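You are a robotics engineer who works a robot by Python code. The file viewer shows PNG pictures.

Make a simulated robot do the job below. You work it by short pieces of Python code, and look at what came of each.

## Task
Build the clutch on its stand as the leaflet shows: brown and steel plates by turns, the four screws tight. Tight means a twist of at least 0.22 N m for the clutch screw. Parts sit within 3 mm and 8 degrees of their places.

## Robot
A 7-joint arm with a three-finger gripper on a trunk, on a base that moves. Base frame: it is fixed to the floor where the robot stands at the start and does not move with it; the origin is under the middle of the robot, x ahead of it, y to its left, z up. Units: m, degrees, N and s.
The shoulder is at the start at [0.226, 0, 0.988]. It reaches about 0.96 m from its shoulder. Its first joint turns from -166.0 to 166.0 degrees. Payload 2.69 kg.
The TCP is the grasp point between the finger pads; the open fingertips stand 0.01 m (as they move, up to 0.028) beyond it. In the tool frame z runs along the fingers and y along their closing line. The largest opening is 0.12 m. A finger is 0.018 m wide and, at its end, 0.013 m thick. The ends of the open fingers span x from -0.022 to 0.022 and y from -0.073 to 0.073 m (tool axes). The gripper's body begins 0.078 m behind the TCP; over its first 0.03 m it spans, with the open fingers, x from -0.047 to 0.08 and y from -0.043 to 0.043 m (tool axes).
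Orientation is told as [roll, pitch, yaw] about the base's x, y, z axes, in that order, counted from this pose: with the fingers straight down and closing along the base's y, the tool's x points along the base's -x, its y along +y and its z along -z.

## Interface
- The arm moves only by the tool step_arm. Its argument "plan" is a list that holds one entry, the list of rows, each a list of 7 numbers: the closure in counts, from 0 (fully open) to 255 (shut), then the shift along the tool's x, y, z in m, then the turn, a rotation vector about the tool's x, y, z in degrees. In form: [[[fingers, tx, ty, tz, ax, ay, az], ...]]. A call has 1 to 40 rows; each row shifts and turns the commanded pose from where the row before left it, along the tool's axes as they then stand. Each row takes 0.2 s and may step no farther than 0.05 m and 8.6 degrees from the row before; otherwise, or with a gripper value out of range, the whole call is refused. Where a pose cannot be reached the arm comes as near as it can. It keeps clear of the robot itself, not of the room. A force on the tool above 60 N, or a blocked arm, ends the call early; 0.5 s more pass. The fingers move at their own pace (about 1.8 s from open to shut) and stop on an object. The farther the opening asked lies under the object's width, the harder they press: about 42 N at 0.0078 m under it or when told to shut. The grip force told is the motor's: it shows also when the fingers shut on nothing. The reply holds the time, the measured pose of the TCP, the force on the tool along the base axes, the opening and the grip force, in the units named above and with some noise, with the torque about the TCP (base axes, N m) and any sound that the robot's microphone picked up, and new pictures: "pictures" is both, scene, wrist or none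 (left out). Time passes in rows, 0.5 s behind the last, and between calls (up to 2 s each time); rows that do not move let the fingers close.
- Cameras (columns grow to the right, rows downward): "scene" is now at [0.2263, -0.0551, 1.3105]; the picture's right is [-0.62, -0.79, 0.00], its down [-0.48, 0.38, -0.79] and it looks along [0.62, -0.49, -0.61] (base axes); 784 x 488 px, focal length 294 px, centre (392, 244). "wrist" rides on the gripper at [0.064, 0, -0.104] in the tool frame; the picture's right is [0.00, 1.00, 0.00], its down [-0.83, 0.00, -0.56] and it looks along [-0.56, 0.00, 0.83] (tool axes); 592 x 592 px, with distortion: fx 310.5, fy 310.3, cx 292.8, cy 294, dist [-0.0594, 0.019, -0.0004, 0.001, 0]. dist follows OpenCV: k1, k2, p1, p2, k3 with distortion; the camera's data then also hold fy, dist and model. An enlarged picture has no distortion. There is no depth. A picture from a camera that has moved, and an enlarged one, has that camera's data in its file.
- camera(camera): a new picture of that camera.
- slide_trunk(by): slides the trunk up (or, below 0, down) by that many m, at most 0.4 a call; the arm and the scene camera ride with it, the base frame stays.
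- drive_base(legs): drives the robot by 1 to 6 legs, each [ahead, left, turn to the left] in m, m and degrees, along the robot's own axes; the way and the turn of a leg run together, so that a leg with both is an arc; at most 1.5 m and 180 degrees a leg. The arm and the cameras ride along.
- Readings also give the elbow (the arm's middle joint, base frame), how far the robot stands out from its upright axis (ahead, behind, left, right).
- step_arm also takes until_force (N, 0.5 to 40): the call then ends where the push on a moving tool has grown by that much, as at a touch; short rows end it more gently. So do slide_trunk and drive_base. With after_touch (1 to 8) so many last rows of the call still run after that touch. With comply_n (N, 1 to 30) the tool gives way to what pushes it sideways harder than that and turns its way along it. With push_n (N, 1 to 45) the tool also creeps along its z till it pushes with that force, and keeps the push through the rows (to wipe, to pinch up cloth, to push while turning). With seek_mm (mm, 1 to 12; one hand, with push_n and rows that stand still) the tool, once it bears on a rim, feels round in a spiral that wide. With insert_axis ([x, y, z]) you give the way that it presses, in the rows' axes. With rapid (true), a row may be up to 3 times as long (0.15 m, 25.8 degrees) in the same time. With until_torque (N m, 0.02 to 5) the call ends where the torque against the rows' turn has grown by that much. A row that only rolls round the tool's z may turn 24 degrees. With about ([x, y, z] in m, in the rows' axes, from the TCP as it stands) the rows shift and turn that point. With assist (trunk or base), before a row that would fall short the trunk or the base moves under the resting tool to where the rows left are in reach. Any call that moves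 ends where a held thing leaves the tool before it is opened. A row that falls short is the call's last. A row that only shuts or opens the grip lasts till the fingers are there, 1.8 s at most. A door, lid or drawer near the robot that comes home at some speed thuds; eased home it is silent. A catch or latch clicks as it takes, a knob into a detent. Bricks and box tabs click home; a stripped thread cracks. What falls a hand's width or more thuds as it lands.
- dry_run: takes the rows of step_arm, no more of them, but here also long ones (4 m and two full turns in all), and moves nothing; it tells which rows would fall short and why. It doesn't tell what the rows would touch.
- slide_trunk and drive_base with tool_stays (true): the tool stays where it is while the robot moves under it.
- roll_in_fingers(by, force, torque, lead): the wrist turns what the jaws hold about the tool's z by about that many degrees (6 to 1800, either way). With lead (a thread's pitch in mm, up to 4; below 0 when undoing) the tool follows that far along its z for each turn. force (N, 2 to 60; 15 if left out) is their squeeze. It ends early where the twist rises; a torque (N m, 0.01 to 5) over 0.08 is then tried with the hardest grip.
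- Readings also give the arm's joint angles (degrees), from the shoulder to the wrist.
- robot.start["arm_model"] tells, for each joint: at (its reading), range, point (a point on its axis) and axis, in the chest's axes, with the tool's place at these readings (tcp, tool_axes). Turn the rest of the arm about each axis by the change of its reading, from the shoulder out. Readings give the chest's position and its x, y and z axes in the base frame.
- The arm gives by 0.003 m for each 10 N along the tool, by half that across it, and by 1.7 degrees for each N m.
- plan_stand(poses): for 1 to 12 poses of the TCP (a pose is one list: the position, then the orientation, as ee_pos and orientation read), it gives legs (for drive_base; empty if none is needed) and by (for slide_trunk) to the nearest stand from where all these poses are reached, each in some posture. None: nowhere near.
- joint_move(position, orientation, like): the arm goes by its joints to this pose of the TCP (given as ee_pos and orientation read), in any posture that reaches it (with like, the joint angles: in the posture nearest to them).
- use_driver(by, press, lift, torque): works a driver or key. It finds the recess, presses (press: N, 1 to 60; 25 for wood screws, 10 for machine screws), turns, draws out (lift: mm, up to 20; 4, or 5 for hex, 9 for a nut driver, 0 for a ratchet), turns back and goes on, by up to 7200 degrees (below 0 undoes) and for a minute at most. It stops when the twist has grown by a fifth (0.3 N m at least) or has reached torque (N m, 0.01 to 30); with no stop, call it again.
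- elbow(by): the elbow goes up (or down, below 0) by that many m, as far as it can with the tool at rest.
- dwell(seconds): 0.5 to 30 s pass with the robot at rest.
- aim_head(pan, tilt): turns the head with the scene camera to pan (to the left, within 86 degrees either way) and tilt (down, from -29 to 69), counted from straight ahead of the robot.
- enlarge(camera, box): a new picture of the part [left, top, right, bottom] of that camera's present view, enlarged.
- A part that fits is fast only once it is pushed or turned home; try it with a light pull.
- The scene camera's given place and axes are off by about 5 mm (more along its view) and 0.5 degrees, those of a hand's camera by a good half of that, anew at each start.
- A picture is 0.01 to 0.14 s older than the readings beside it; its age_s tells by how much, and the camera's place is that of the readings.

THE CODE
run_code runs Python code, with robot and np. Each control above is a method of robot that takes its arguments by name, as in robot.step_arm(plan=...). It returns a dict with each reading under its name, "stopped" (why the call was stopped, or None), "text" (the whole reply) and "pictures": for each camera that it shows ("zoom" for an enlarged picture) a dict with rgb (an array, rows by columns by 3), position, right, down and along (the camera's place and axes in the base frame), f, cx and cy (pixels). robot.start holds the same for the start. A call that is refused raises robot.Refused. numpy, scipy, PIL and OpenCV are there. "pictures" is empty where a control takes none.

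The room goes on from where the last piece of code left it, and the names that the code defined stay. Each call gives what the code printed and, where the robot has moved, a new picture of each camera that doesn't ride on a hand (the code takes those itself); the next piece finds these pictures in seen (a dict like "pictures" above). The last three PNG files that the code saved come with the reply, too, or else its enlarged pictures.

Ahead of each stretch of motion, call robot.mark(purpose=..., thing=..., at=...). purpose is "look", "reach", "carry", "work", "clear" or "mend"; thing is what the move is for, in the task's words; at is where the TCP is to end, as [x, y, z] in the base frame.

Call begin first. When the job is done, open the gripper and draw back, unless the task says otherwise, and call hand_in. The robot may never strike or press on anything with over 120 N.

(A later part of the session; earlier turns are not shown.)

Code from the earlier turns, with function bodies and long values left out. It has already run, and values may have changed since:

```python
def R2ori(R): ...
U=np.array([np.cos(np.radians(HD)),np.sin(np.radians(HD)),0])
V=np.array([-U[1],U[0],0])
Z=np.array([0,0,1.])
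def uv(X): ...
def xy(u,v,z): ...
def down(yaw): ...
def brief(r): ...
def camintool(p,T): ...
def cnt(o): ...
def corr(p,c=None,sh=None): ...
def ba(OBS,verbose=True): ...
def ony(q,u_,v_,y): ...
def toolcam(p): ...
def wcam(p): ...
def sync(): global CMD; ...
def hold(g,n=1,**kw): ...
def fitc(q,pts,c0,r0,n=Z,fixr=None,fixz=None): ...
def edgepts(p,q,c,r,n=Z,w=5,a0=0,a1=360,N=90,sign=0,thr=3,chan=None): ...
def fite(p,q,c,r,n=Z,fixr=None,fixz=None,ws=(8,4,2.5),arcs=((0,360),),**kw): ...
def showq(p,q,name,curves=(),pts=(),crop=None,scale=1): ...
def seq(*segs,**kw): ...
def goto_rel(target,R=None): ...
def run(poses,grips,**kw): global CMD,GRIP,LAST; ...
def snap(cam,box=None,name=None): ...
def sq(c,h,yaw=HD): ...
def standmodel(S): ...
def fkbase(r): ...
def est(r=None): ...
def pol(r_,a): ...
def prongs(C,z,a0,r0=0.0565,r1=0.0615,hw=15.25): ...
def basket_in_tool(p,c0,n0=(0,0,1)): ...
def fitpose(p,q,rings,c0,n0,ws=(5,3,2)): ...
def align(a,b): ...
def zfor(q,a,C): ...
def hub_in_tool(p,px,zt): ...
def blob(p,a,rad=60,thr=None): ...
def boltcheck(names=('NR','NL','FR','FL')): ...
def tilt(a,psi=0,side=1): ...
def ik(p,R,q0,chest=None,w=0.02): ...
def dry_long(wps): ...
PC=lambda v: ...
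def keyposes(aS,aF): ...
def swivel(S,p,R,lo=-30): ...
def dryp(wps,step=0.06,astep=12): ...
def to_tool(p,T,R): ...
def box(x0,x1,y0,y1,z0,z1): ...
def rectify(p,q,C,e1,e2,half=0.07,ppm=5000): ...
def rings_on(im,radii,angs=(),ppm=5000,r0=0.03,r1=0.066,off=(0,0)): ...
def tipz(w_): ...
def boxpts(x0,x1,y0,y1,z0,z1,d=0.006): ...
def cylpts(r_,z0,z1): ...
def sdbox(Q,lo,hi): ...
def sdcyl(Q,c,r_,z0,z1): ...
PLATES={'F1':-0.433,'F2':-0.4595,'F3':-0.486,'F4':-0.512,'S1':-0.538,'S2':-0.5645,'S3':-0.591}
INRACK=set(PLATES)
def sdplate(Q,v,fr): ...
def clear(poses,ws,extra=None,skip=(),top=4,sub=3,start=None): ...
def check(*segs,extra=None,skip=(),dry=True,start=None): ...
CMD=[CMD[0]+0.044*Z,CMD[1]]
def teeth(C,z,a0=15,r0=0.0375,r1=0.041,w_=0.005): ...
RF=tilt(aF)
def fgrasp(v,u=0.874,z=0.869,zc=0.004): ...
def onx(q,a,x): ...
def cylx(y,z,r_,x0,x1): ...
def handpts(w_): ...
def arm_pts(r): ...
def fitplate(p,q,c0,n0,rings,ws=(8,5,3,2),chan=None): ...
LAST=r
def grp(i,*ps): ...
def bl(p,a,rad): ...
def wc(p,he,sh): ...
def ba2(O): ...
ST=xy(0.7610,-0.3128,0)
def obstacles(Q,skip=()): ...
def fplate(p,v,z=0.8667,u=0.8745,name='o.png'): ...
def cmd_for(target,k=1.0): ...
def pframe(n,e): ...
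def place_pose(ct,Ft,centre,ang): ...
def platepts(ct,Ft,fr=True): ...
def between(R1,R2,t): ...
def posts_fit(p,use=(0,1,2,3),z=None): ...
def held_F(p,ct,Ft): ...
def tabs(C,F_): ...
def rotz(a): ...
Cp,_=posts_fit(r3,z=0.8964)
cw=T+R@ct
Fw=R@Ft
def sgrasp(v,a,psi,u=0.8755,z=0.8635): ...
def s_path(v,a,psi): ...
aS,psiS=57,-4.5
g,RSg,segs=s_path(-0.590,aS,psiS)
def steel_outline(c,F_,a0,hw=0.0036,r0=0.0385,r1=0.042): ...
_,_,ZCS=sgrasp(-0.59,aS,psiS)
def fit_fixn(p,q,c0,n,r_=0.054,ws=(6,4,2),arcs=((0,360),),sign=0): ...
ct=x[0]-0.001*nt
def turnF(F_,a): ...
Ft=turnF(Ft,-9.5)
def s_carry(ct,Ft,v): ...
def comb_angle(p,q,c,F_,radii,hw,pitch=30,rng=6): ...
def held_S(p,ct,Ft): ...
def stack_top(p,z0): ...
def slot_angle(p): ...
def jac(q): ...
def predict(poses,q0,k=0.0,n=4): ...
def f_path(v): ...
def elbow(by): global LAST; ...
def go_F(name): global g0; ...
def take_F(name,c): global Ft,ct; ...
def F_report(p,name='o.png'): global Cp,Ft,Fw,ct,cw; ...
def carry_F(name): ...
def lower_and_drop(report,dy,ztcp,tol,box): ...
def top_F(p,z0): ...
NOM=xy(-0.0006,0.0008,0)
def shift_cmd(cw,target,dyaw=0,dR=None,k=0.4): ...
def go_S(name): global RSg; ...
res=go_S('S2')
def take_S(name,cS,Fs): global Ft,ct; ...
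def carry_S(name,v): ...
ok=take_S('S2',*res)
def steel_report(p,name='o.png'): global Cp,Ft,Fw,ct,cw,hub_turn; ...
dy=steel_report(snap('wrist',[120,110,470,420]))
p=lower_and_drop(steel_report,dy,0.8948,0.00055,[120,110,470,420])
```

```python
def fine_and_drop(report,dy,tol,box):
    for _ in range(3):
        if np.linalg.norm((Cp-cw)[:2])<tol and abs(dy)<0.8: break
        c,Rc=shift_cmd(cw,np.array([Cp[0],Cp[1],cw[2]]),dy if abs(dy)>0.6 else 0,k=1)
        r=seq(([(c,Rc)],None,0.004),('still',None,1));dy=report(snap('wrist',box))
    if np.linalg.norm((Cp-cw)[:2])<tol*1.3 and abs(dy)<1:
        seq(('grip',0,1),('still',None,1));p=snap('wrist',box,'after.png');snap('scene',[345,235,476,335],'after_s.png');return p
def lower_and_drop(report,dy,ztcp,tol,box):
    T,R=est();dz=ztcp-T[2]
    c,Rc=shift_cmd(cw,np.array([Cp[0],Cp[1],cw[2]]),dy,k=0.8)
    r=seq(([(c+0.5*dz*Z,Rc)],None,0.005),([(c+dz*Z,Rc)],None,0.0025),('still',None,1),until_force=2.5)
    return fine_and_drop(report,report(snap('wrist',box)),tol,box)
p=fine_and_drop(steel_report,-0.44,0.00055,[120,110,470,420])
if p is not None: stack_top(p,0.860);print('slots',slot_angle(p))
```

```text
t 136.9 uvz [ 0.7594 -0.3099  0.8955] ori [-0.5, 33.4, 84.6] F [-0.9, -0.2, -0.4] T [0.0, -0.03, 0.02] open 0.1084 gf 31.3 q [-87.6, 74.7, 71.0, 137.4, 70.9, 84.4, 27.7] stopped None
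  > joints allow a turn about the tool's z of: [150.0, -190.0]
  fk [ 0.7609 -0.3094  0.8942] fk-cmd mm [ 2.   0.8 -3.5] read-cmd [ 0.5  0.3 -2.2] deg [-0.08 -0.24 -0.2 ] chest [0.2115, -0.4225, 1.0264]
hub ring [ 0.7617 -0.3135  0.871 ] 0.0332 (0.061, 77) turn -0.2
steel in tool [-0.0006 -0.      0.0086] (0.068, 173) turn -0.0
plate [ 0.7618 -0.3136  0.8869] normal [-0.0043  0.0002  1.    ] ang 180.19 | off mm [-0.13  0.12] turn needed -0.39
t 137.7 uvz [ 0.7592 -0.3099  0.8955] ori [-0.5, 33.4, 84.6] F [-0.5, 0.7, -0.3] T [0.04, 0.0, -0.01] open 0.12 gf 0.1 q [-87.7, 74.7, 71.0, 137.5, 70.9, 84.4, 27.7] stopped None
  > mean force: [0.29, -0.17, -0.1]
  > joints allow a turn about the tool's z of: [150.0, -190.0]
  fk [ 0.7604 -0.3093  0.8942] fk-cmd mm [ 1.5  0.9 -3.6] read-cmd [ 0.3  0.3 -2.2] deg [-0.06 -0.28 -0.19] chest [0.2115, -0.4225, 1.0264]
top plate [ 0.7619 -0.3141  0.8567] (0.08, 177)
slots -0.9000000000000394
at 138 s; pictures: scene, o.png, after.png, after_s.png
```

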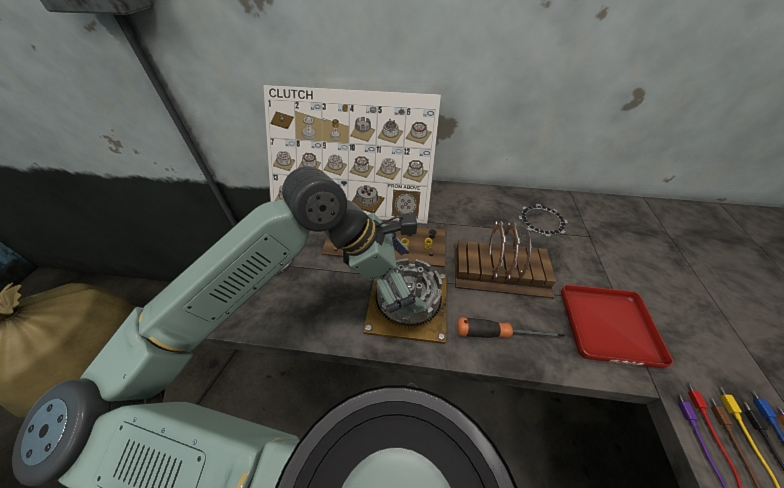

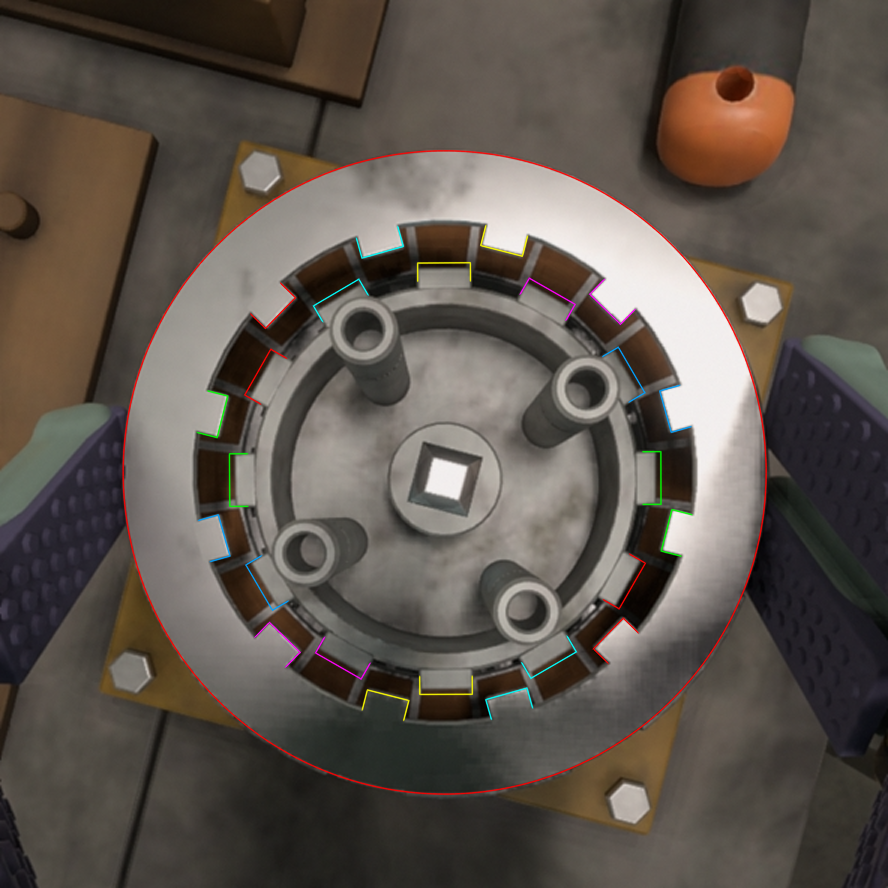

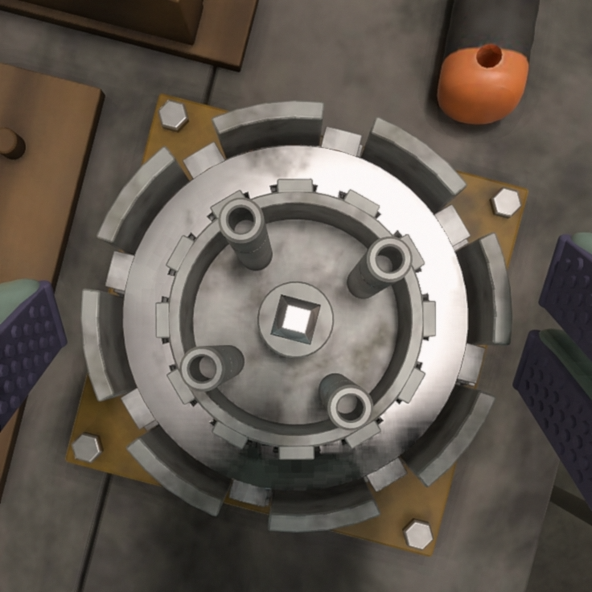

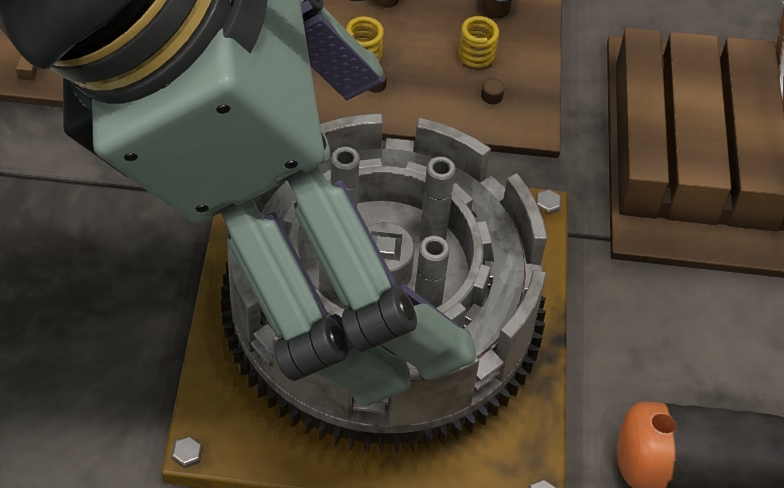

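```python
SLOT=-0.7
robot.mark(purpose='reach',thing='brown plate',at=list(xy(0.8738,PLATES['F3']+0.0055,0.866)))
elbow(0.19)
res=go_F('F3')
if res is not None:
    ok=take_F('F3',res[0]);print(ok)
```

```text
t 139.2 uvz [ 0.7609 -0.3094  0.8954] ori [-0.5, 33.3, 84.7] F [-0.4, 1.4, 0.7] T [-0.01, -0.04, 0.0] open 0.12 gf 0.1 q [-94.6, 106.5, 83.7, 137.5, 51.9, 55.8, 43.8] stopped None
elbow [0.4291 0.0225 1.1355]
15 rows; clearance mm [(10.4, 'F3', 14), (11.0, 'basket', 0), (26.9, 'posts', 0), (34.5, 'board', 14)] every row is in reach
lowest elbow 0.89
t 142.5 uvz [ 0.8757 -0.4622  0.8914] ori [-1.0, 78.2, 69.7] F [-0.3, 0.1, -0.1] T [-0.01, 0.03, -0.02] open 0.12 gf 0.0 q [-67.9, 69.3, 90.1, 113.3, 41.1, 51.8, 70.1] stopped None
  > joints allow a turn about the tool's z of: [120.0, -310.0]
  fk [ 0.8753 -0.463   0.8925] fk-cmd mm [-0.2  1.1  0.3] read-cmd [ 0.2  1.9 -0.8] deg [-0.24 -0.19  0.05] chest [0.2106, -0.4226, 1.0295]
elbow [ 0.5859 -0.0191  0.9003]
face centre [ 0.8761 -0.4839  0.8663] normal [ 0.0011  1.     -0.0033] (0.093, 252)
t 144.5 uvz [ 0.8751 -0.4814  0.8665] ori [-1.0, 78.1, 69.9] F [-0.1, -0.8, -0.4] T [-0.03, 0.0, 0.01] open 0.12 gf 0.0 q [-66.5, 67.3, 92.7, 113.0, 43.4, 49.7, 71.2] stopped None
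  > joints allow a turn about the tool's z of: [120.0, -320.0]
  fk [ 0.8742 -0.4814  0.8678] fk-cmd mm [-0.1 -0.2  0.5] read-cmd [ 0.9 -0.2 -0.8] deg [-0.23 -0.16 -0.03] chest [0.2106, -0.4226, 1.0295]
elbow [ 0.5914 -0.0249  0.8908]
face centre [ 0.8757 -0.4844  0.8661] normal [-0.0004  1.     -0.0054] (0.091, 250)
off in tool [-0.577   0.8061 -0.5918]
t 145.9 uvz [ 0.8736 -0.4797  0.8647] ori [-0.7, 78.0, 70.2] F [1.1, 1.4, 0.9] T [0.07, -0.01, 0.04] open 0.1135 gf 25.3 q [-66.8, 67.5, 92.9, 113.2, 43.5, 49.6, 71.0] stopped None
  > mean force: [0.05, 1.24, 0.12]
  > joints allow a turn about the tool's z of: [120.0, -320.0]
  fk [ 0.8736 -0.4799  0.8669] fk-cmd mm [ 0.1  0.7 -0. ] read-cmd [ 0.1  0.8 -2.2] deg [ 0.05 -0.11  0.16] chest [0.2106, -0.4225, 1.0295]
plate in tool [ 0.0007 -0.0022  0.0065] [-0.2082 -0.007  -0.9781] turn -0.04 (0.098, 253)
True
at 146 s; pictures: scene, o.png, grip.png
```

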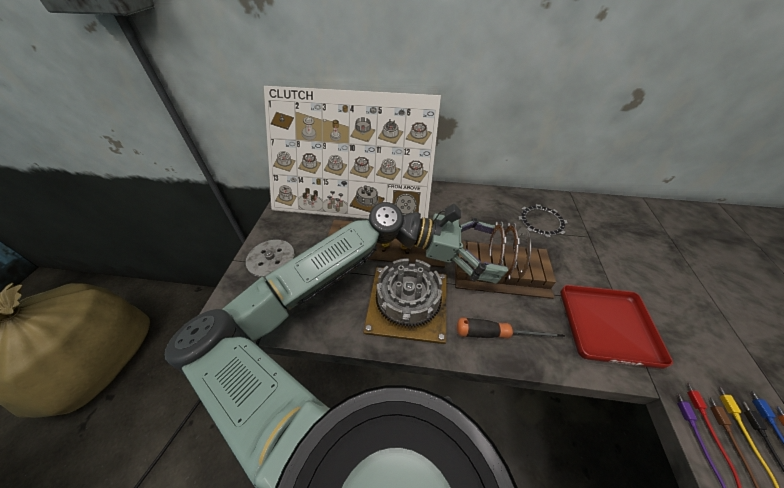

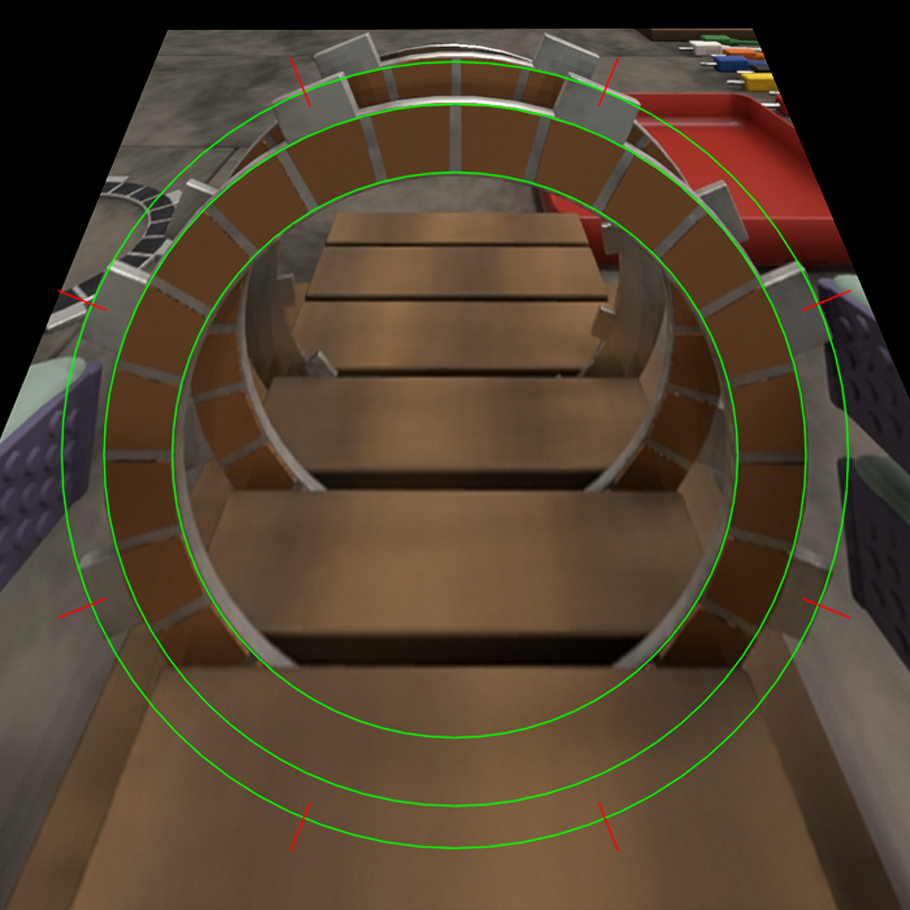

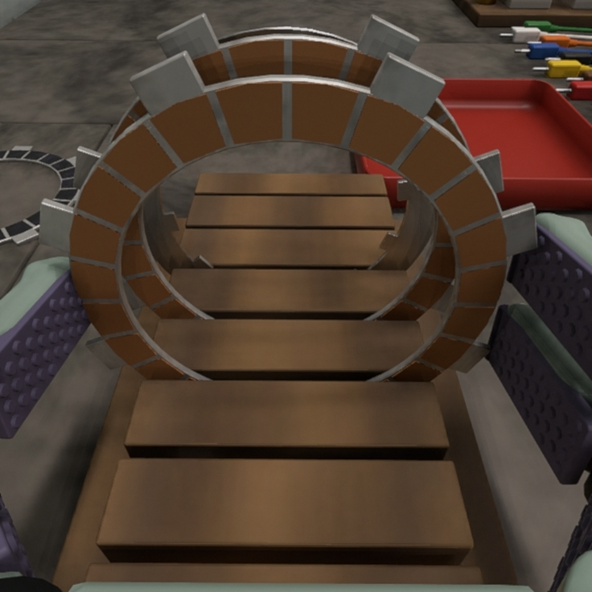

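```python
dy=carry_F('F3')
if dy is not None and np.linalg.norm((Cp-cw)[:2])<0.004 and abs(dy)<3:
    p=lower_and_drop(F_report,dy,0.8915,0.0008,[110,120,480,420])
    if p is not None: top_F(p,0.863)
```

```text
20 rows; clearance mm [(10.5, 'posts', 19), (11.8, 'block', 0), (17.7, 'F4', 0), (18.4, 'basket', 19)] 
26 rows; clearance mm [(4.2, 'basket', 0), (10.3, 'F4', 0), (12.1, 'block', 0), (15.3, 'board', 0)] every row is in reach
t 151.4 uvz [ 0.761  -0.3129  0.9066] ori [-0.7, -11.8, 47.5] F [-0.4, 0.0, -1.0] T [-0.01, -0.01, -0.01] open 0.1132 gf 25.9 q [-66.1, 109.5, 75.3, 138.5, 74.6, 93.0, 41.8] stopped None
  > joints allow a turn about the tool's z of: [130.0, -100.0]
  fk [ 0.7601 -0.3121  0.9082] fk-cmd mm [ 0.2  1.5 -1.2] read-cmd [ 1.1  0.7 -2.9] deg [-0.44  0.01 -0.48] chest [0.211, -0.4227, 1.0278]
elbow [ 0.5939 -0.0242  1.1563]
posts centre [ 0.761  -0.3135  0.8968] turn -0.2 scale 0.9971 res [0.07 0.13 0.07 0.23]
plate in tool [ 0.0005 -0.0022  0.0065] [-0.2002 -0.0071 -0.9797] turn -0.07 (0.096, 338)
plate [ 0.7626 -0.3124  0.9016] normal [-0.0058 -0.001   1.    ] ang 156.53 | off mm [-1.61 -1.1 ] turn needed 0.27
t 153.7 uvz [ 0.7592 -0.3153  0.8914] ori [-0.8, -11.6, 47.9] F [-0.6, 0.6, 0.6] T [0.02, 0.03, -0.02] open 0.1132 gf 25.2 q [-65.4, 108.9, 77.9, 139.5, 76.7, 91.7, 40.0] stopped None
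  > joints allow a turn about the tool's z of: [130.0, -120.0]
  fk [ 0.7587 -0.314   0.8925] fk-cmd mm [ 0.2  0.5 -0.5] read-cmd [ 0.7 -0.8 -1.6] deg [-0.48  0.05 -0.15] chest [0.211, -0.4227, 1.0279]
posts centre [ 0.761  -0.3134  0.8968] turn -0.25 scale 0.9951 res [0.09 0.25 0.1  0.25]
plate in tool [ 0.0005 -0.0022  0.0064] [-0.2007 -0.0072 -0.9796] turn -0.0 (0.094, 343)
plate [ 0.7612 -0.3144  0.8859] normal [-0.0053  0.0016  1.    ] ang 157.04 | off mm [-0.2   1.04] turn needed -0.24
t 154.2 uvz [ 0.7596 -0.3138  0.8926] ori [-0.8, -11.6, 47.9] F [0.1, -0.2, -0.4] T [-0.01, 0.01, -0.03] open 0.1132 gf 25.6 q [-65.6, 108.8, 77.9, 139.6, 76.8, 91.7, 40.1] stopped None
  > joints allow a turn about the tool's z of: [130.0, -120.0]
  fk [ 0.7584 -0.3131  0.8921] fk-cmd mm [ 0.1  0.4 -0.9] read-cmd [ 1.4 -0.3 -0.4] deg [-0.51  0.04 -0.15] chest [0.211, -0.4226, 1.0279]
posts centre [ 0.7608 -0.3134  0.8968] turn -0.21 scale 0.9944 res [0.18 0.18 0.15 0.22]
plate in tool [ 0.0005 -0.0022  0.0064] [-0.2004 -0.0073 -0.9797] turn -0.0 (0.099, 339)
plate [ 0.761  -0.3134  0.8858] normal [-0.0056  0.0015  1.    ] ang 157.03 | off mm [-0.17  0.01] turn needed -0.23
t 155.0 uvz [ 0.7596 -0.3139  0.8926] ori [-0.8, -11.6, 47.9] F [-0.7, -1.0, 0.3] T [0.01, 0.05, -0.02] open 0.1199 gf 0.0 q [-65.6, 108.8, 77.9, 139.6, 76.8, 91.7, 40.1] stopped None
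  > mean force: [0.16, -0.06, -0.2]
  > joints allow a turn about the tool's z of: [130.0, -120.0]
  fk [ 0.7584 -0.3131  0.8921] fk-cmd mm [ 0.1  0.4 -0.9] read-cmd [ 1.4 -0.4 -0.4] deg [-0.51  0.04 -0.15] chest [0.211, -0.4227, 1.0279]
top brown [ 0.761 -0.314  0.862] [-0.0002 -0.0001  1.    ] (0.097, 240)
at 155 s; pictures: scene, o.png, after.png, after_s.png
```

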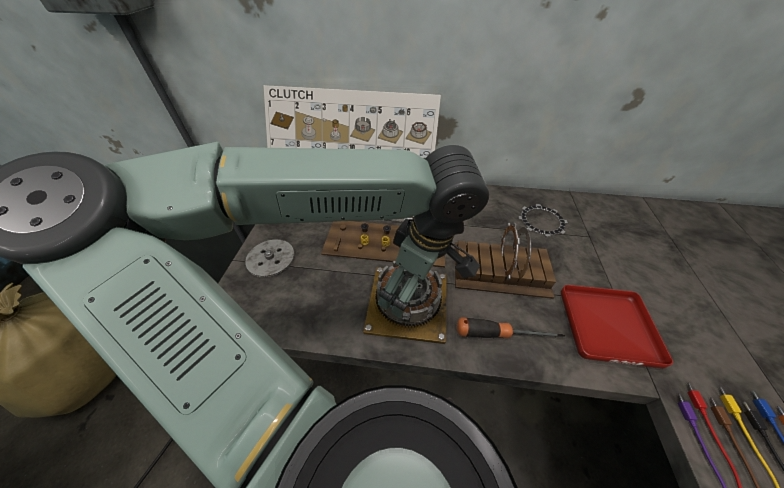

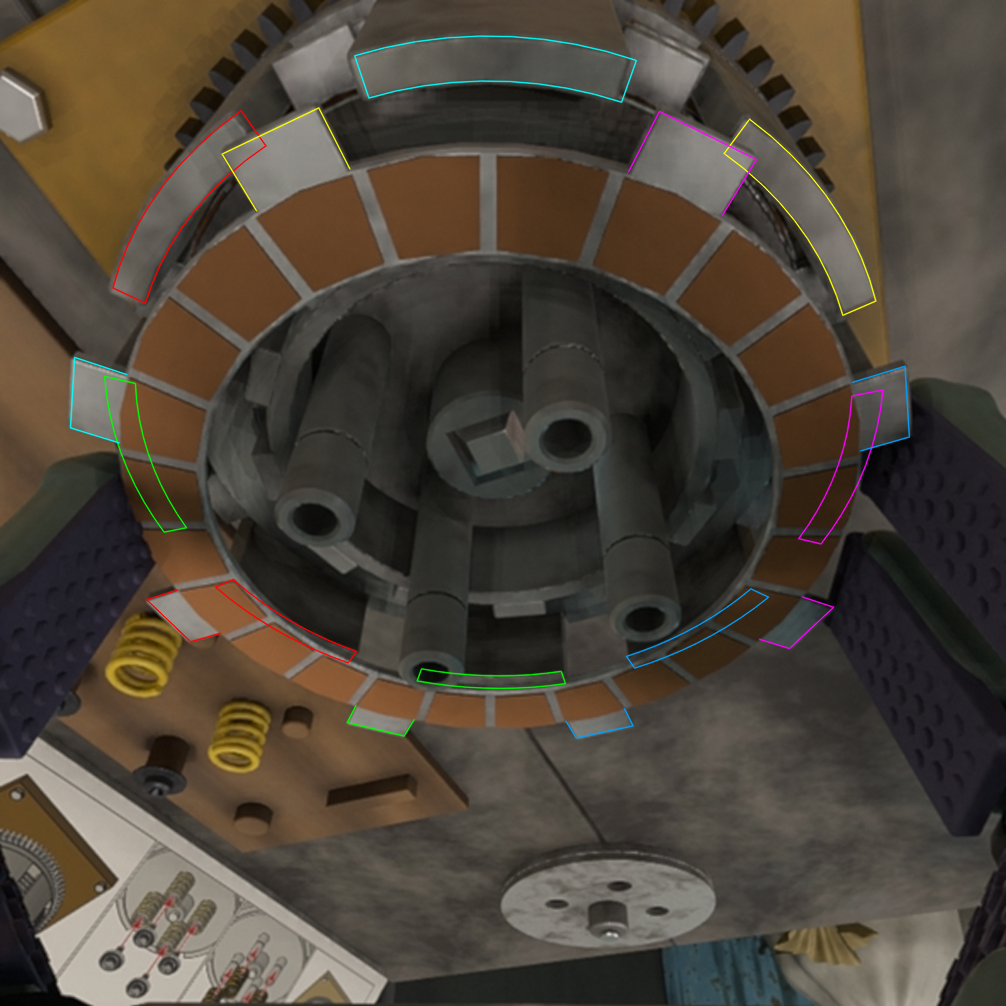

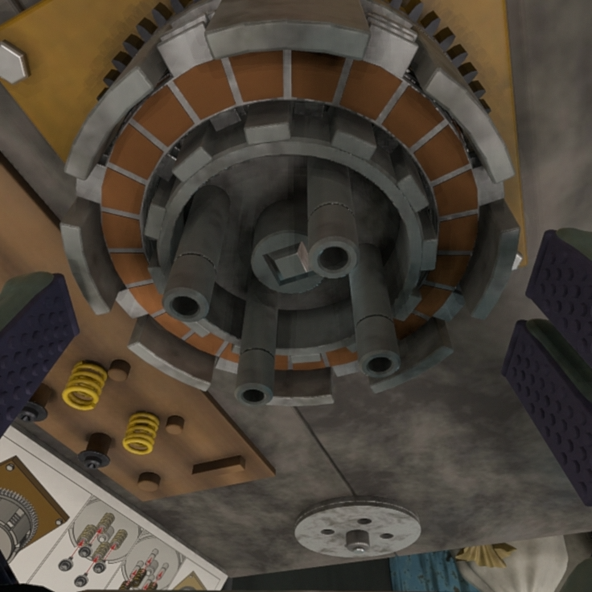

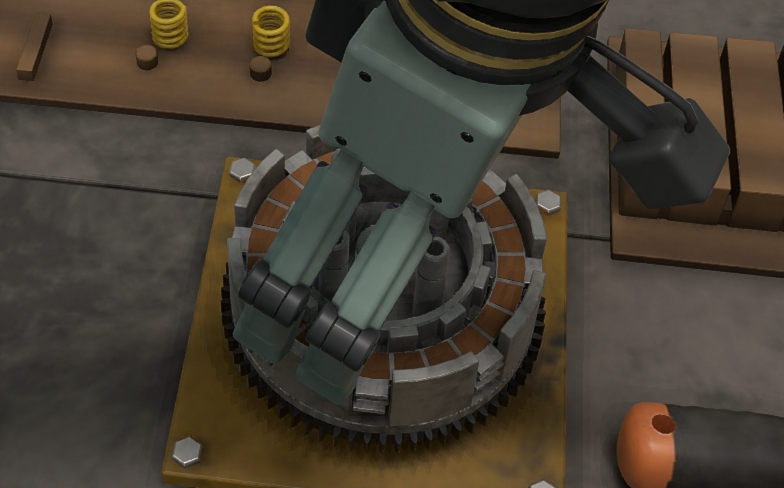

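```python
res=go_S('S1');dy=None
if res is not None and abs(np.degrees(np.arccos(np.clip(res[1][:,0]@turnF(pframe(-V,-U),-9.5)[:,0],-1,1))))<2:
    ok=take_S('S1',*res);print(ok)
    if ok: dy=carry_S('S1',uv(res[0])[1]+0.001)
```

```text
23 rows; clearance mm [(12.9, 'basket', 0), (15.8, 'S1', 22), (21.9, 'block', 22), (26.4, 'posts', 0)] every row is in reach
t 160.1 uvz [ 0.8753 -0.5679  0.8812] ori [-8.7, -56.6, 77.6] F [-0.5, -0.3, 0.4] T [0.0, -0.02, -0.01] open 0.1199 gf 0.1 q [22.2, 116.7, 134.2, 76.0, 66.2, 114.4, 13.7] stopped None
  > joints allow a turn about the tool's z of: [150.0, -190.0]
  fk [ 0.8737 -0.5667  0.8826] fk-cmd mm [-0.4  1.8  1.3] read-cmd [ 1.2  0.6 -0.1] deg [-0.21 -0.21 -0.36] chest [0.211, -0.4227, 1.0273]
elbow [ 0.7398 -0.4598  1.1664]
steel [ 0.8774 -0.5405  0.8622] (0.103, 128) teeth turn -0.10000000000004938
7 rows; clearance mm [(9.7, 'block', 6), (15.5, 'F4', 6), (29.9, 'tray', 6), (30.4, 'rackbase', 6)] every row is in reach
t 161.9 uvz [ 0.8778 -0.5481  0.8647] ori [-8.7, -56.6, 77.7] F [-0.1, 0.1, -0.2] T [-0.03, -0.02, 0.01] open 0.1199 gf 0.1 q [20.0, 116.4, 134.6, 79.1, 67.1, 112.1, 12.5] stopped None
  > joints allow a turn about the tool's z of: [160.0, -180.0]
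  fk [ 0.8765 -0.5481  0.8661] fk-cmd mm [-1.3 -0.2 -0. ] read-cmd [-0.  -0.2 -1.4] deg [-0.21 -0.33 -0.4 ] chest [0.211, -0.4227, 1.0273]
off in tool [-1.3843 -0.7074  0.2496] (0.1, 125)
t 163.4 uvz [ 0.8775 -0.5476  0.8654] ori [-8.7, -56.6, 77.7] F [-0.7, -0.3, 0.4] T [0.0, 0.02, 0.0] open 0.1081 gf 31.4 q [19.8, 116.5, 134.5, 79.2, 67.1, 112.1, 12.7] stopped None
  > mean force: [-0.58, -0.15, 0.12]
  > joints allow a turn about the tool's z of: [160.0, -180.0]
  fk [ 0.8769 -0.5471  0.8669] fk-cmd mm [-1.5 -0.2 -0.3] read-cmd [-0.9 -0.7 -1.8] deg [-0.21 -0.16 -0.42] chest [0.211, -0.4227, 1.0273]
steel in tool [-0.0002 -0.      0.009 ] (0.114, 117) turn 0.3
True
24 rows; clearance mm [(7.1, 'block', 0), (8.8, 'posts', 23), (9.2, 'F4', 10), (15.9, 'basket', 23)] 
30 rows; clearance mm [(1.9, 'block', 0), (8.5, 'F4', 3), (15.9, 'basket', 29), (17.5, 'posts', 24)] every row is in reach
30 rows; clearance mm [(1.9, 'block', 0), (8.5, 'F4', 3), (15.9, 'basket', 29), (17.5, 'posts', 24)] every row is in reach
t 169.7 uvz [ 0.7619 -0.3066  0.9124] ori [-0.8, 33.2, 84.0] F [-0.4, -0.1, 0.7] T [0.0, -0.04, -0.02] open 0.1081 gf 32.0 q [-86.9, 77.1, 69.0, 136.3, 68.2, 84.3, 27.9] stopped None
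  > joints allow a turn about the tool's z of: [150.0, -170.0]
  fk [ 0.7619 -0.3067  0.9124] fk-cmd mm [ 0.9  2.5 -1.2] read-cmd [ 0.9  2.5 -1.3] deg [-0.03 -0.25 -0.29] chest [0.2112, -0.4222, 1.0281]
elbow [0.4755 0.0316 0.9622]
hub ring [ 0.7609 -0.3122  0.871 ] 0.0334 (0.079, 80) turn -0.1
steel in tool [-0.0003 -0.0001  0.009 ] (0.067, 178) turn -0.1
plate [ 0.7631 -0.3112  0.9047] normal [-0.0048 -0.0008  1.    ] ang 179.61 | off mm [-2.18 -0.99] turn needed 0.29
at 170 s; pictures: scene, grip.png, o.png
```

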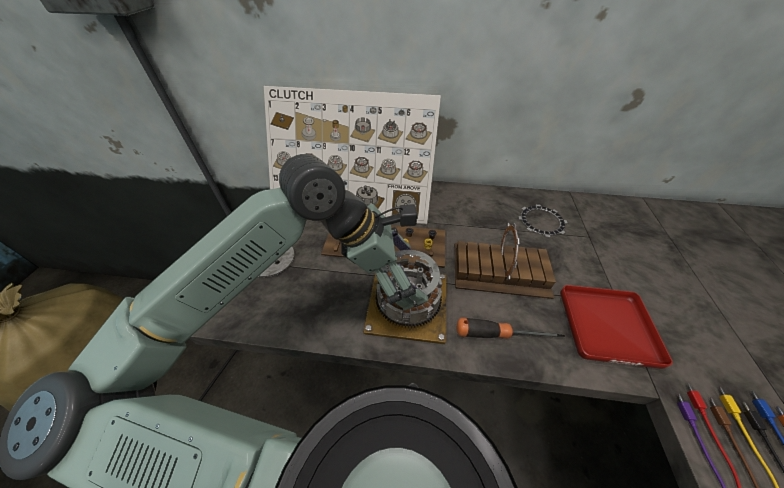

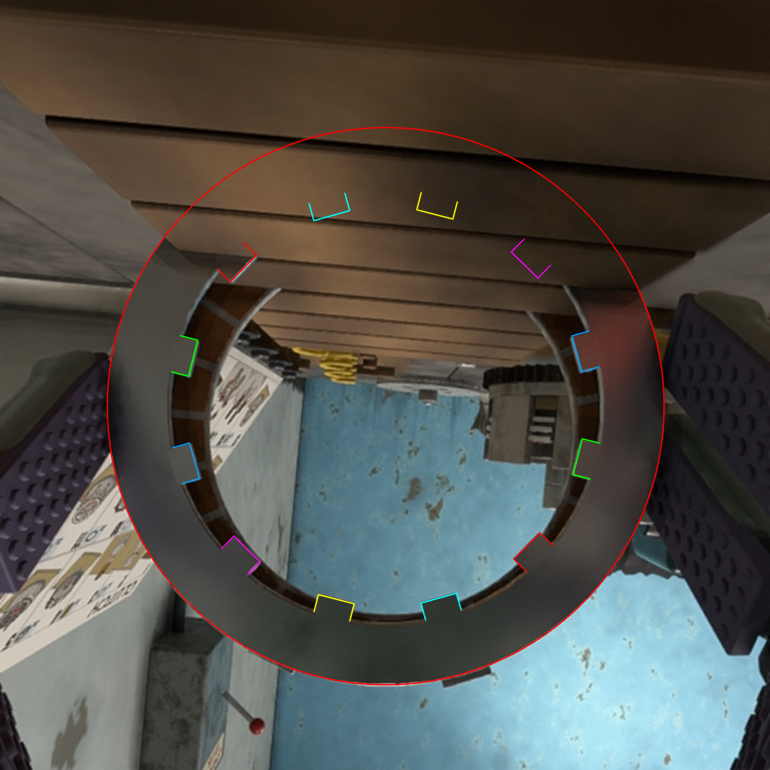

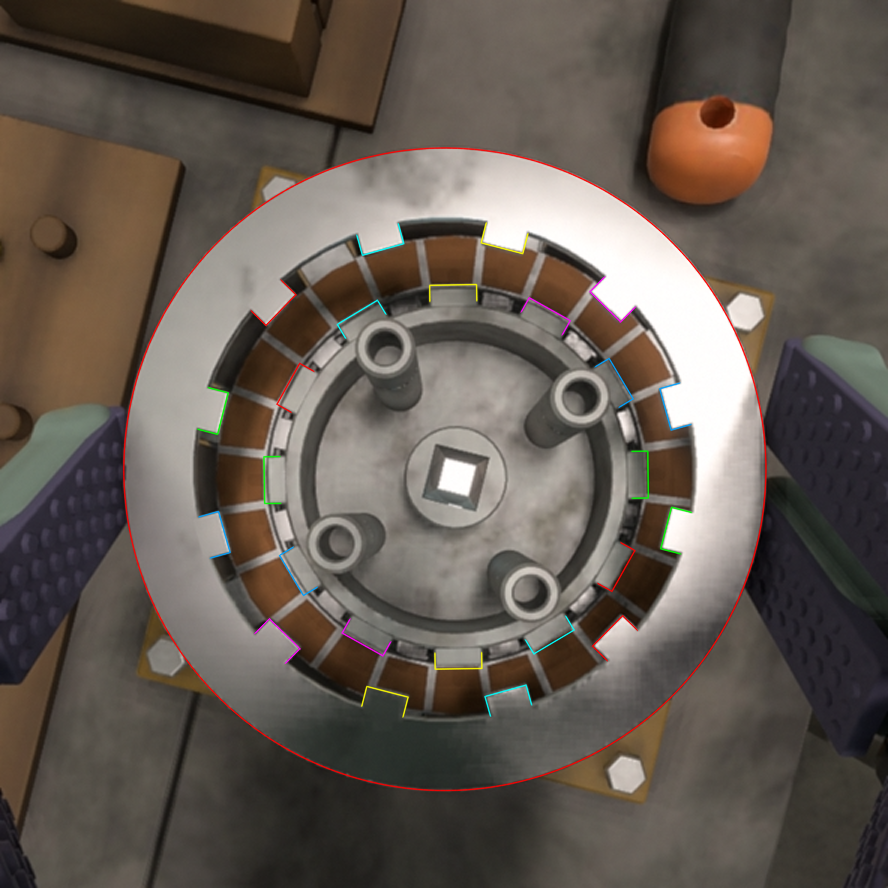

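```python
p=lower_and_drop(steel_report,dy,0.8948,0.00055,[120,110,470,420])
if p is not None: stack_top(p,0.864);SLOT=slot_angle(p);print('slots',SLOT)
```

```text
t 172.4 uvz [ 0.7579 -0.308   0.8929] ori [-0.7, 33.4, 84.3] F [0.2, -0.1, -1.4] T [-0.03, 0.03, -0.01] open 0.1081 gf 31.7 q [-88.6, 75.2, 71.9, 137.8, 70.7, 83.6, 28.6] stopped None
  > joints allow a turn about the tool's z of: [150.0, -190.0]
  fk [ 0.7573 -0.3073  0.8937] fk-cmd mm [-1.8  2.5 -2.3] read-cmd [-1.2  1.8 -3.1] deg [-0.23 -0.13 -0.36] chest [0.2112, -0.4221, 1.0281]
hub ring [ 0.7607 -0.3128  0.871 ] 0.0333 (0.065, 77) turn -0.1
steel in tool [-0.0003 -0.      0.0091] (0.074, 179) turn -0.0
plate [ 0.7586 -0.312   0.8858] normal [-0.004   0.0031  1.    ] ang 179.83 | off mm [ 2.14 -0.85] turn needed 0.07
t 173.0 uvz [ 0.7607 -0.3101  0.8954] ori [-0.6, 33.3, 84.3] F [0.2, 0.5, -1.4] T [-0.03, 0.0, 0.01] open 0.1081 gf 31.9 q [-87.7, 75.5, 71.8, 137.4, 70.9, 83.4, 28.3] stopped None
  > joints allow a turn about the tool's z of: [150.0, -190.0]
  fk [ 0.7609 -0.3098  0.8946] fk-cmd mm [-0.3  0.9 -1.4] read-cmd [-0.5  0.6 -0.6] deg [-0.15 -0.24 -0.49] chest [0.2113, -0.4223, 1.028]
hub ring [ 0.7606 -0.3129  0.871 ] 0.0334 (0.063, 75) turn -0.2
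steel in tool [-0.0003 -0.      0.0091] (0.069, 178) turn -0.0
plate [ 0.7621 -0.3144  0.887 ] normal [-0.0041  0.0014  1.    ] ang 179.74 | off mm [-1.5   1.47] turn needed 0.06
t 173.4 uvz [ 0.7593 -0.3088  0.8943] ori [-0.7, 33.4, 84.3] F [-0.1, 0.2, -1.0] T [-0.02, -0.01, 0.01] open 0.1081 gf 32.3 q [-88.3, 75.3, 71.8, 137.5, 70.8, 83.5, 28.6] stopped None
  > joints allow a turn about the tool's z of: [150.0, -190.0]
  fk [ 0.7597 -0.3073  0.8945] fk-cmd mm [-0.   1.9 -1.5] read-cmd [-0.4  0.4 -1.7] deg [-0.29 -0.27 -0.3 ] chest [0.2112, -0.4221, 1.0281]
hub ring [ 0.761  -0.3125  0.871 ] 0.0334 (0.07, 75) turn -0.1
steel in tool [-0.0003 -0.      0.0091] (0.067, 174) turn -0.0
plate [ 0.7609 -0.3121  0.8868] normal [-0.0056  0.0032  1.    ] ang 179.87 | off mm [ 0.05 -0.39] turn needed 0.03
t 174.4 uvz [ 0.7594 -0.3088  0.8943] ori [-0.7, 33.4, 84.3] F [0.1, 0.1, 0.4] T [0.01, 0.0, 0.02] open 0.1202 gf 0.0 q [-88.3, 75.3, 71.8, 137.5, 70.8, 83.6, 28.6] stopped None
  > mean force: [-0.12, -0.16, -0.28]
  > joints allow a turn about the tool's z of: [150.0, -190.0]
  fk [ 0.7594 -0.3071  0.8943] fk-cmd mm [-0.3  2.2 -1.7] read-cmd [-0.3  0.5 -1.7] deg [-0.19 -0.24 -0.32] chest [0.2112, -0.4222, 1.0281]
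top plate [ 0.76   -0.3127  0.8619] (0.08, 162)
slots -0.20000000000004192
at 174 s; pictures: scene, o.png, after.png, after_s.png
```

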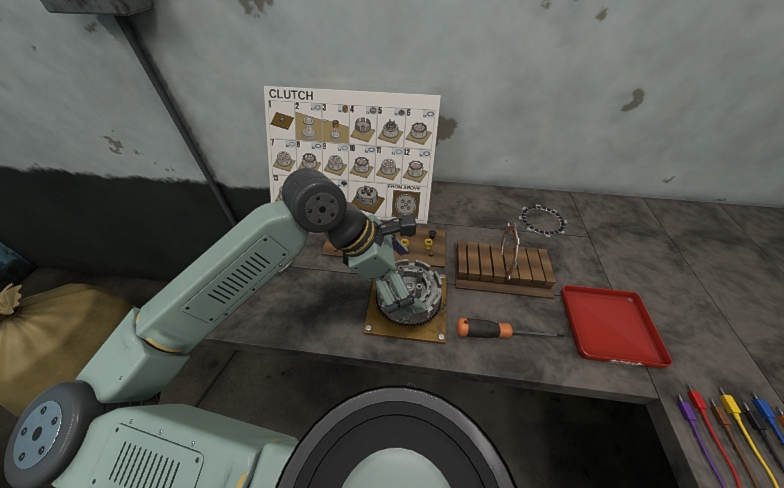

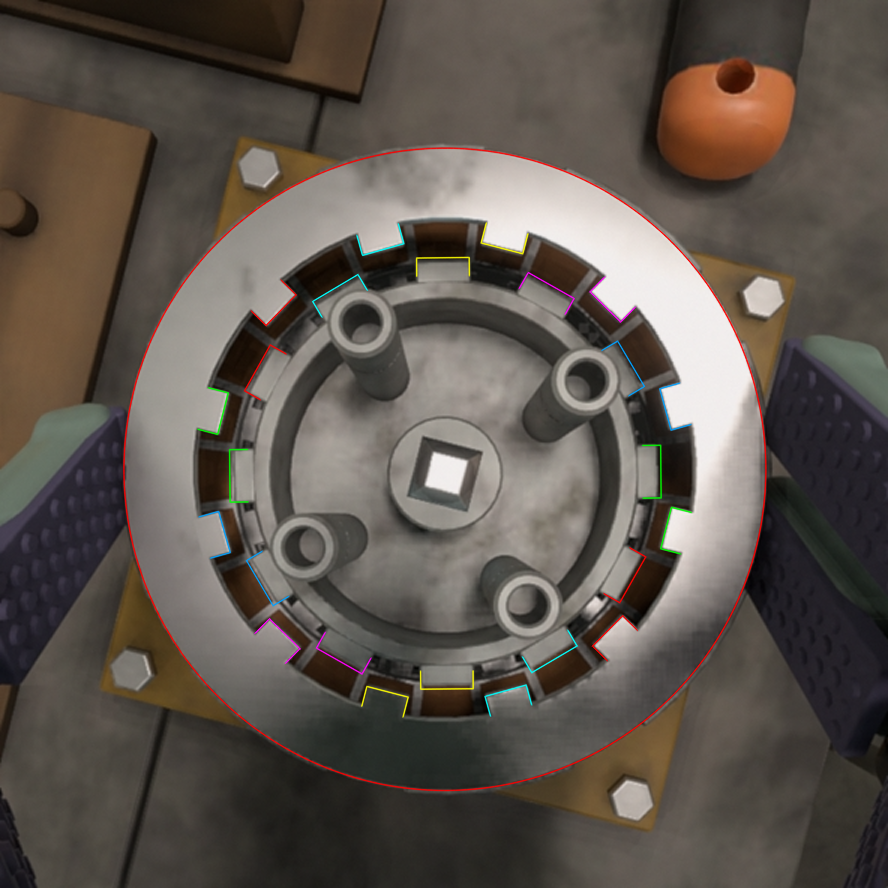

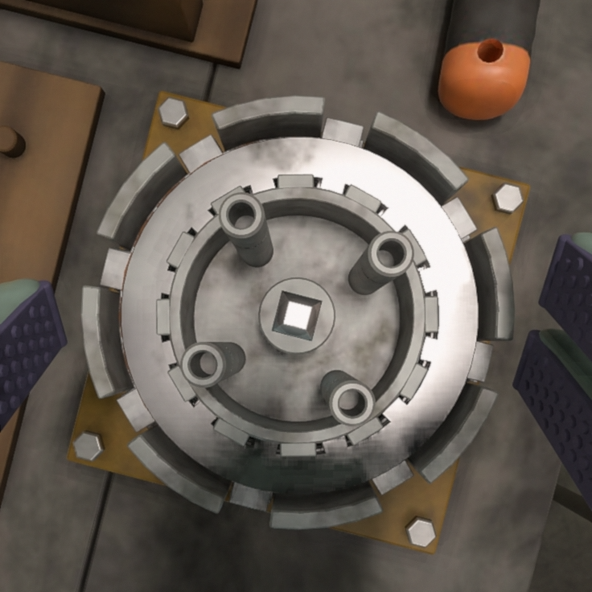

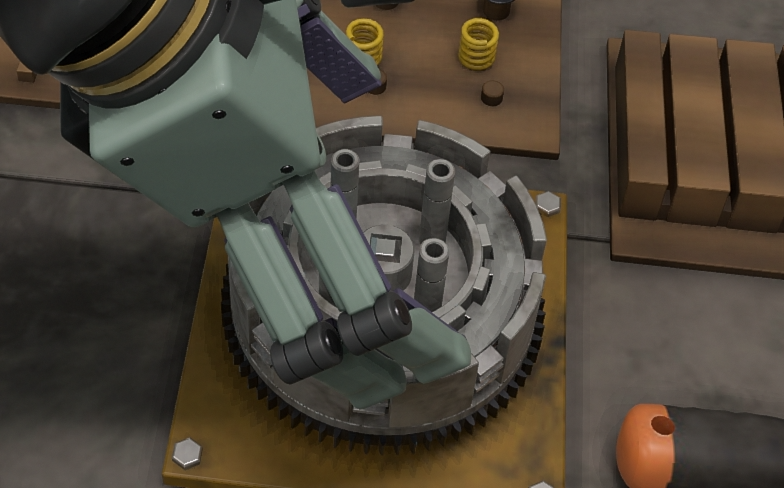

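```python
def fine_and_drop(report,dy,tol,box):
    for _ in range(3):
        if np.linalg.norm((Cp-cw)[:2])<tol and abs(dy)<0.8: break
        tg=cw+0.75*np.array([Cp[0]-cw[0],Cp[1]-cw[1],0])
        c,Rc=shift_cmd(cw,tg,dy if abs(dy)>0.6 else 0,k=1)
        r=seq(([(c,Rc)],None,0.004),('still',None,1));dy=report(snap('wrist',box))
    if np.linalg.norm((Cp-cw)[:2])<tol*1.3 and abs(dy)<1:
        seq(('grip',0,1),('still',None,1));p=snap('wrist',box,'after.png');snap('scene',[345,235,476,335],'after_s.png');return p
def lower_and_drop(report,dy,ztcp,tol,box):
    T,R=est();dz=ztcp-T[2]
    c,Rc=shift_cmd(cw,np.array([Cp[0],Cp[1],cw[2]]),dy,k=0.45)
    r=seq(([(c+0.5*dz*Z,Rc)],None,0.005),([(c+dz*Z,Rc)],None,0.0025),('still',None,1),until_force=2.5)
    return fine_and_drop(report,report(snap('wrist',box)),tol,box)
SLOT=-0.4
robot.mark(purpose='reach',thing='brown plate',at=list(xy(0.8738,PLATES['F4']+0.0055,0.866)))
elbow(0.19)
gg=xy(0.8738,PLATES['F4']+0.0055,0.866);print(clear([(gg,RF)],0.1204,start=(gg+0.016*V+0.026*Z,RF),skip=('F4',)))
res=go_F('F4')
if res is not None:
    ok=take_F('F4',res[0]);print(ok)
```

```text
t 175.9 uvz [ 0.7595 -0.3089  0.8943] ori [-0.7, 33.4, 84.3] F [-0.6, 0.1, 0.0] T [0.03, -0.01, -0.02] open 0.1202 gf 0.1 q [-94.8, 106.9, 84.1, 137.4, 51.6, 55.4, 44.9] stopped None
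elbow [0.4312 0.0203 1.1373]
[(0.6, 'block', 0), (1.9, 'basket', 0), (17.9, 'board', 0), (21.1, 'posts', 0)]
16 rows; clearance mm [(9.0, 'basket', 0), (10.4, 'F4', 15), (27.0, 'posts', 2), (30.4, 'block', 15)] every row is in reach
lowest elbow 0.894
t 179.5 uvz [ 0.8752 -0.49    0.8918] ori [0.1, 78.3, 70.6] F [0.9, 0.1, 0.4] T [0.0, 0.02, -0.03] open 0.1202 gf 0.2 q [-65.0, 70.2, 91.2, 114.2, 41.2, 47.8, 69.3] stopped None
  > joints allow a turn about the tool's z of: [120.0, -310.0]
  fk [ 0.8739 -0.4903  0.8915] fk-cmd mm [-1.6 -0.2 -0.7] read-cmd [-0.3  0.2 -0.4] deg [-0.36  0.18 -0.23] chest [0.2113, -0.4224, 1.0284]
elbow [ 0.6009 -0.0241  0.9043]
face centre [ 0.8755 -0.5111  0.8656] normal [ 0.0027  1.     -0.0048] (0.099, 249)
t 181.5 uvz [ 0.8745 -0.5078  0.8671] ori [-0.1, 78.3, 70.4] F [0.1, -0.8, 0.2] T [0.0, 0.0, 0.0] open 0.1202 gf 0.0 q [-63.5, 68.2, 93.7, 113.4, 43.3, 45.9, 70.7] stopped None
  > joints allow a turn about the tool's z of: [120.0, -320.0]
  fk [ 0.8744 -0.5067  0.8665] fk-cmd mm [-0.3  0.6 -0.7] read-cmd [-0.2 -0.6 -0.1] deg [-0.36  0.11 -0.18] chest [0.2112, -0.4224, 1.0284]
elbow [ 0.6071 -0.0354  0.8939]
face centre [ 0.8757 -0.5109  0.8653] normal [ 0.0016  1.     -0.0051] (0.099, 251)
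off in tool [-0.0774  0.941   0.3547]
t 182.9 uvz [ 0.8724 -0.5069  0.8671] ori [0.0, 78.4, 70.4] F [-0.1, -0.1, 2.3] T [-0.04, 0.04, 0.0] open 0.1133 gf 24.9 q [-63.7, 68.2, 93.8, 113.7, 43.4, 45.7, 70.6] stopped None
  > mean force: [0.05, 0.25, 2.27]
  > joints allow a turn about the tool's z of: [120.0, -320.0]
  fk [ 0.8733 -0.5067  0.8668] fk-cmd mm [-0.4  0.9 -0.2] read-cmd [-1.4  0.7  0.1] deg [-0.4   0.09 -0.08] chest [0.2111, -0.4223, 1.0285]
plate in tool [-0.0001 -0.0022  0.0062] [-0.2066 -0.0005 -0.9784] turn -0.18 (0.09, 250)
True
at 183 s; pictures: scene, o.png, grip.png
```

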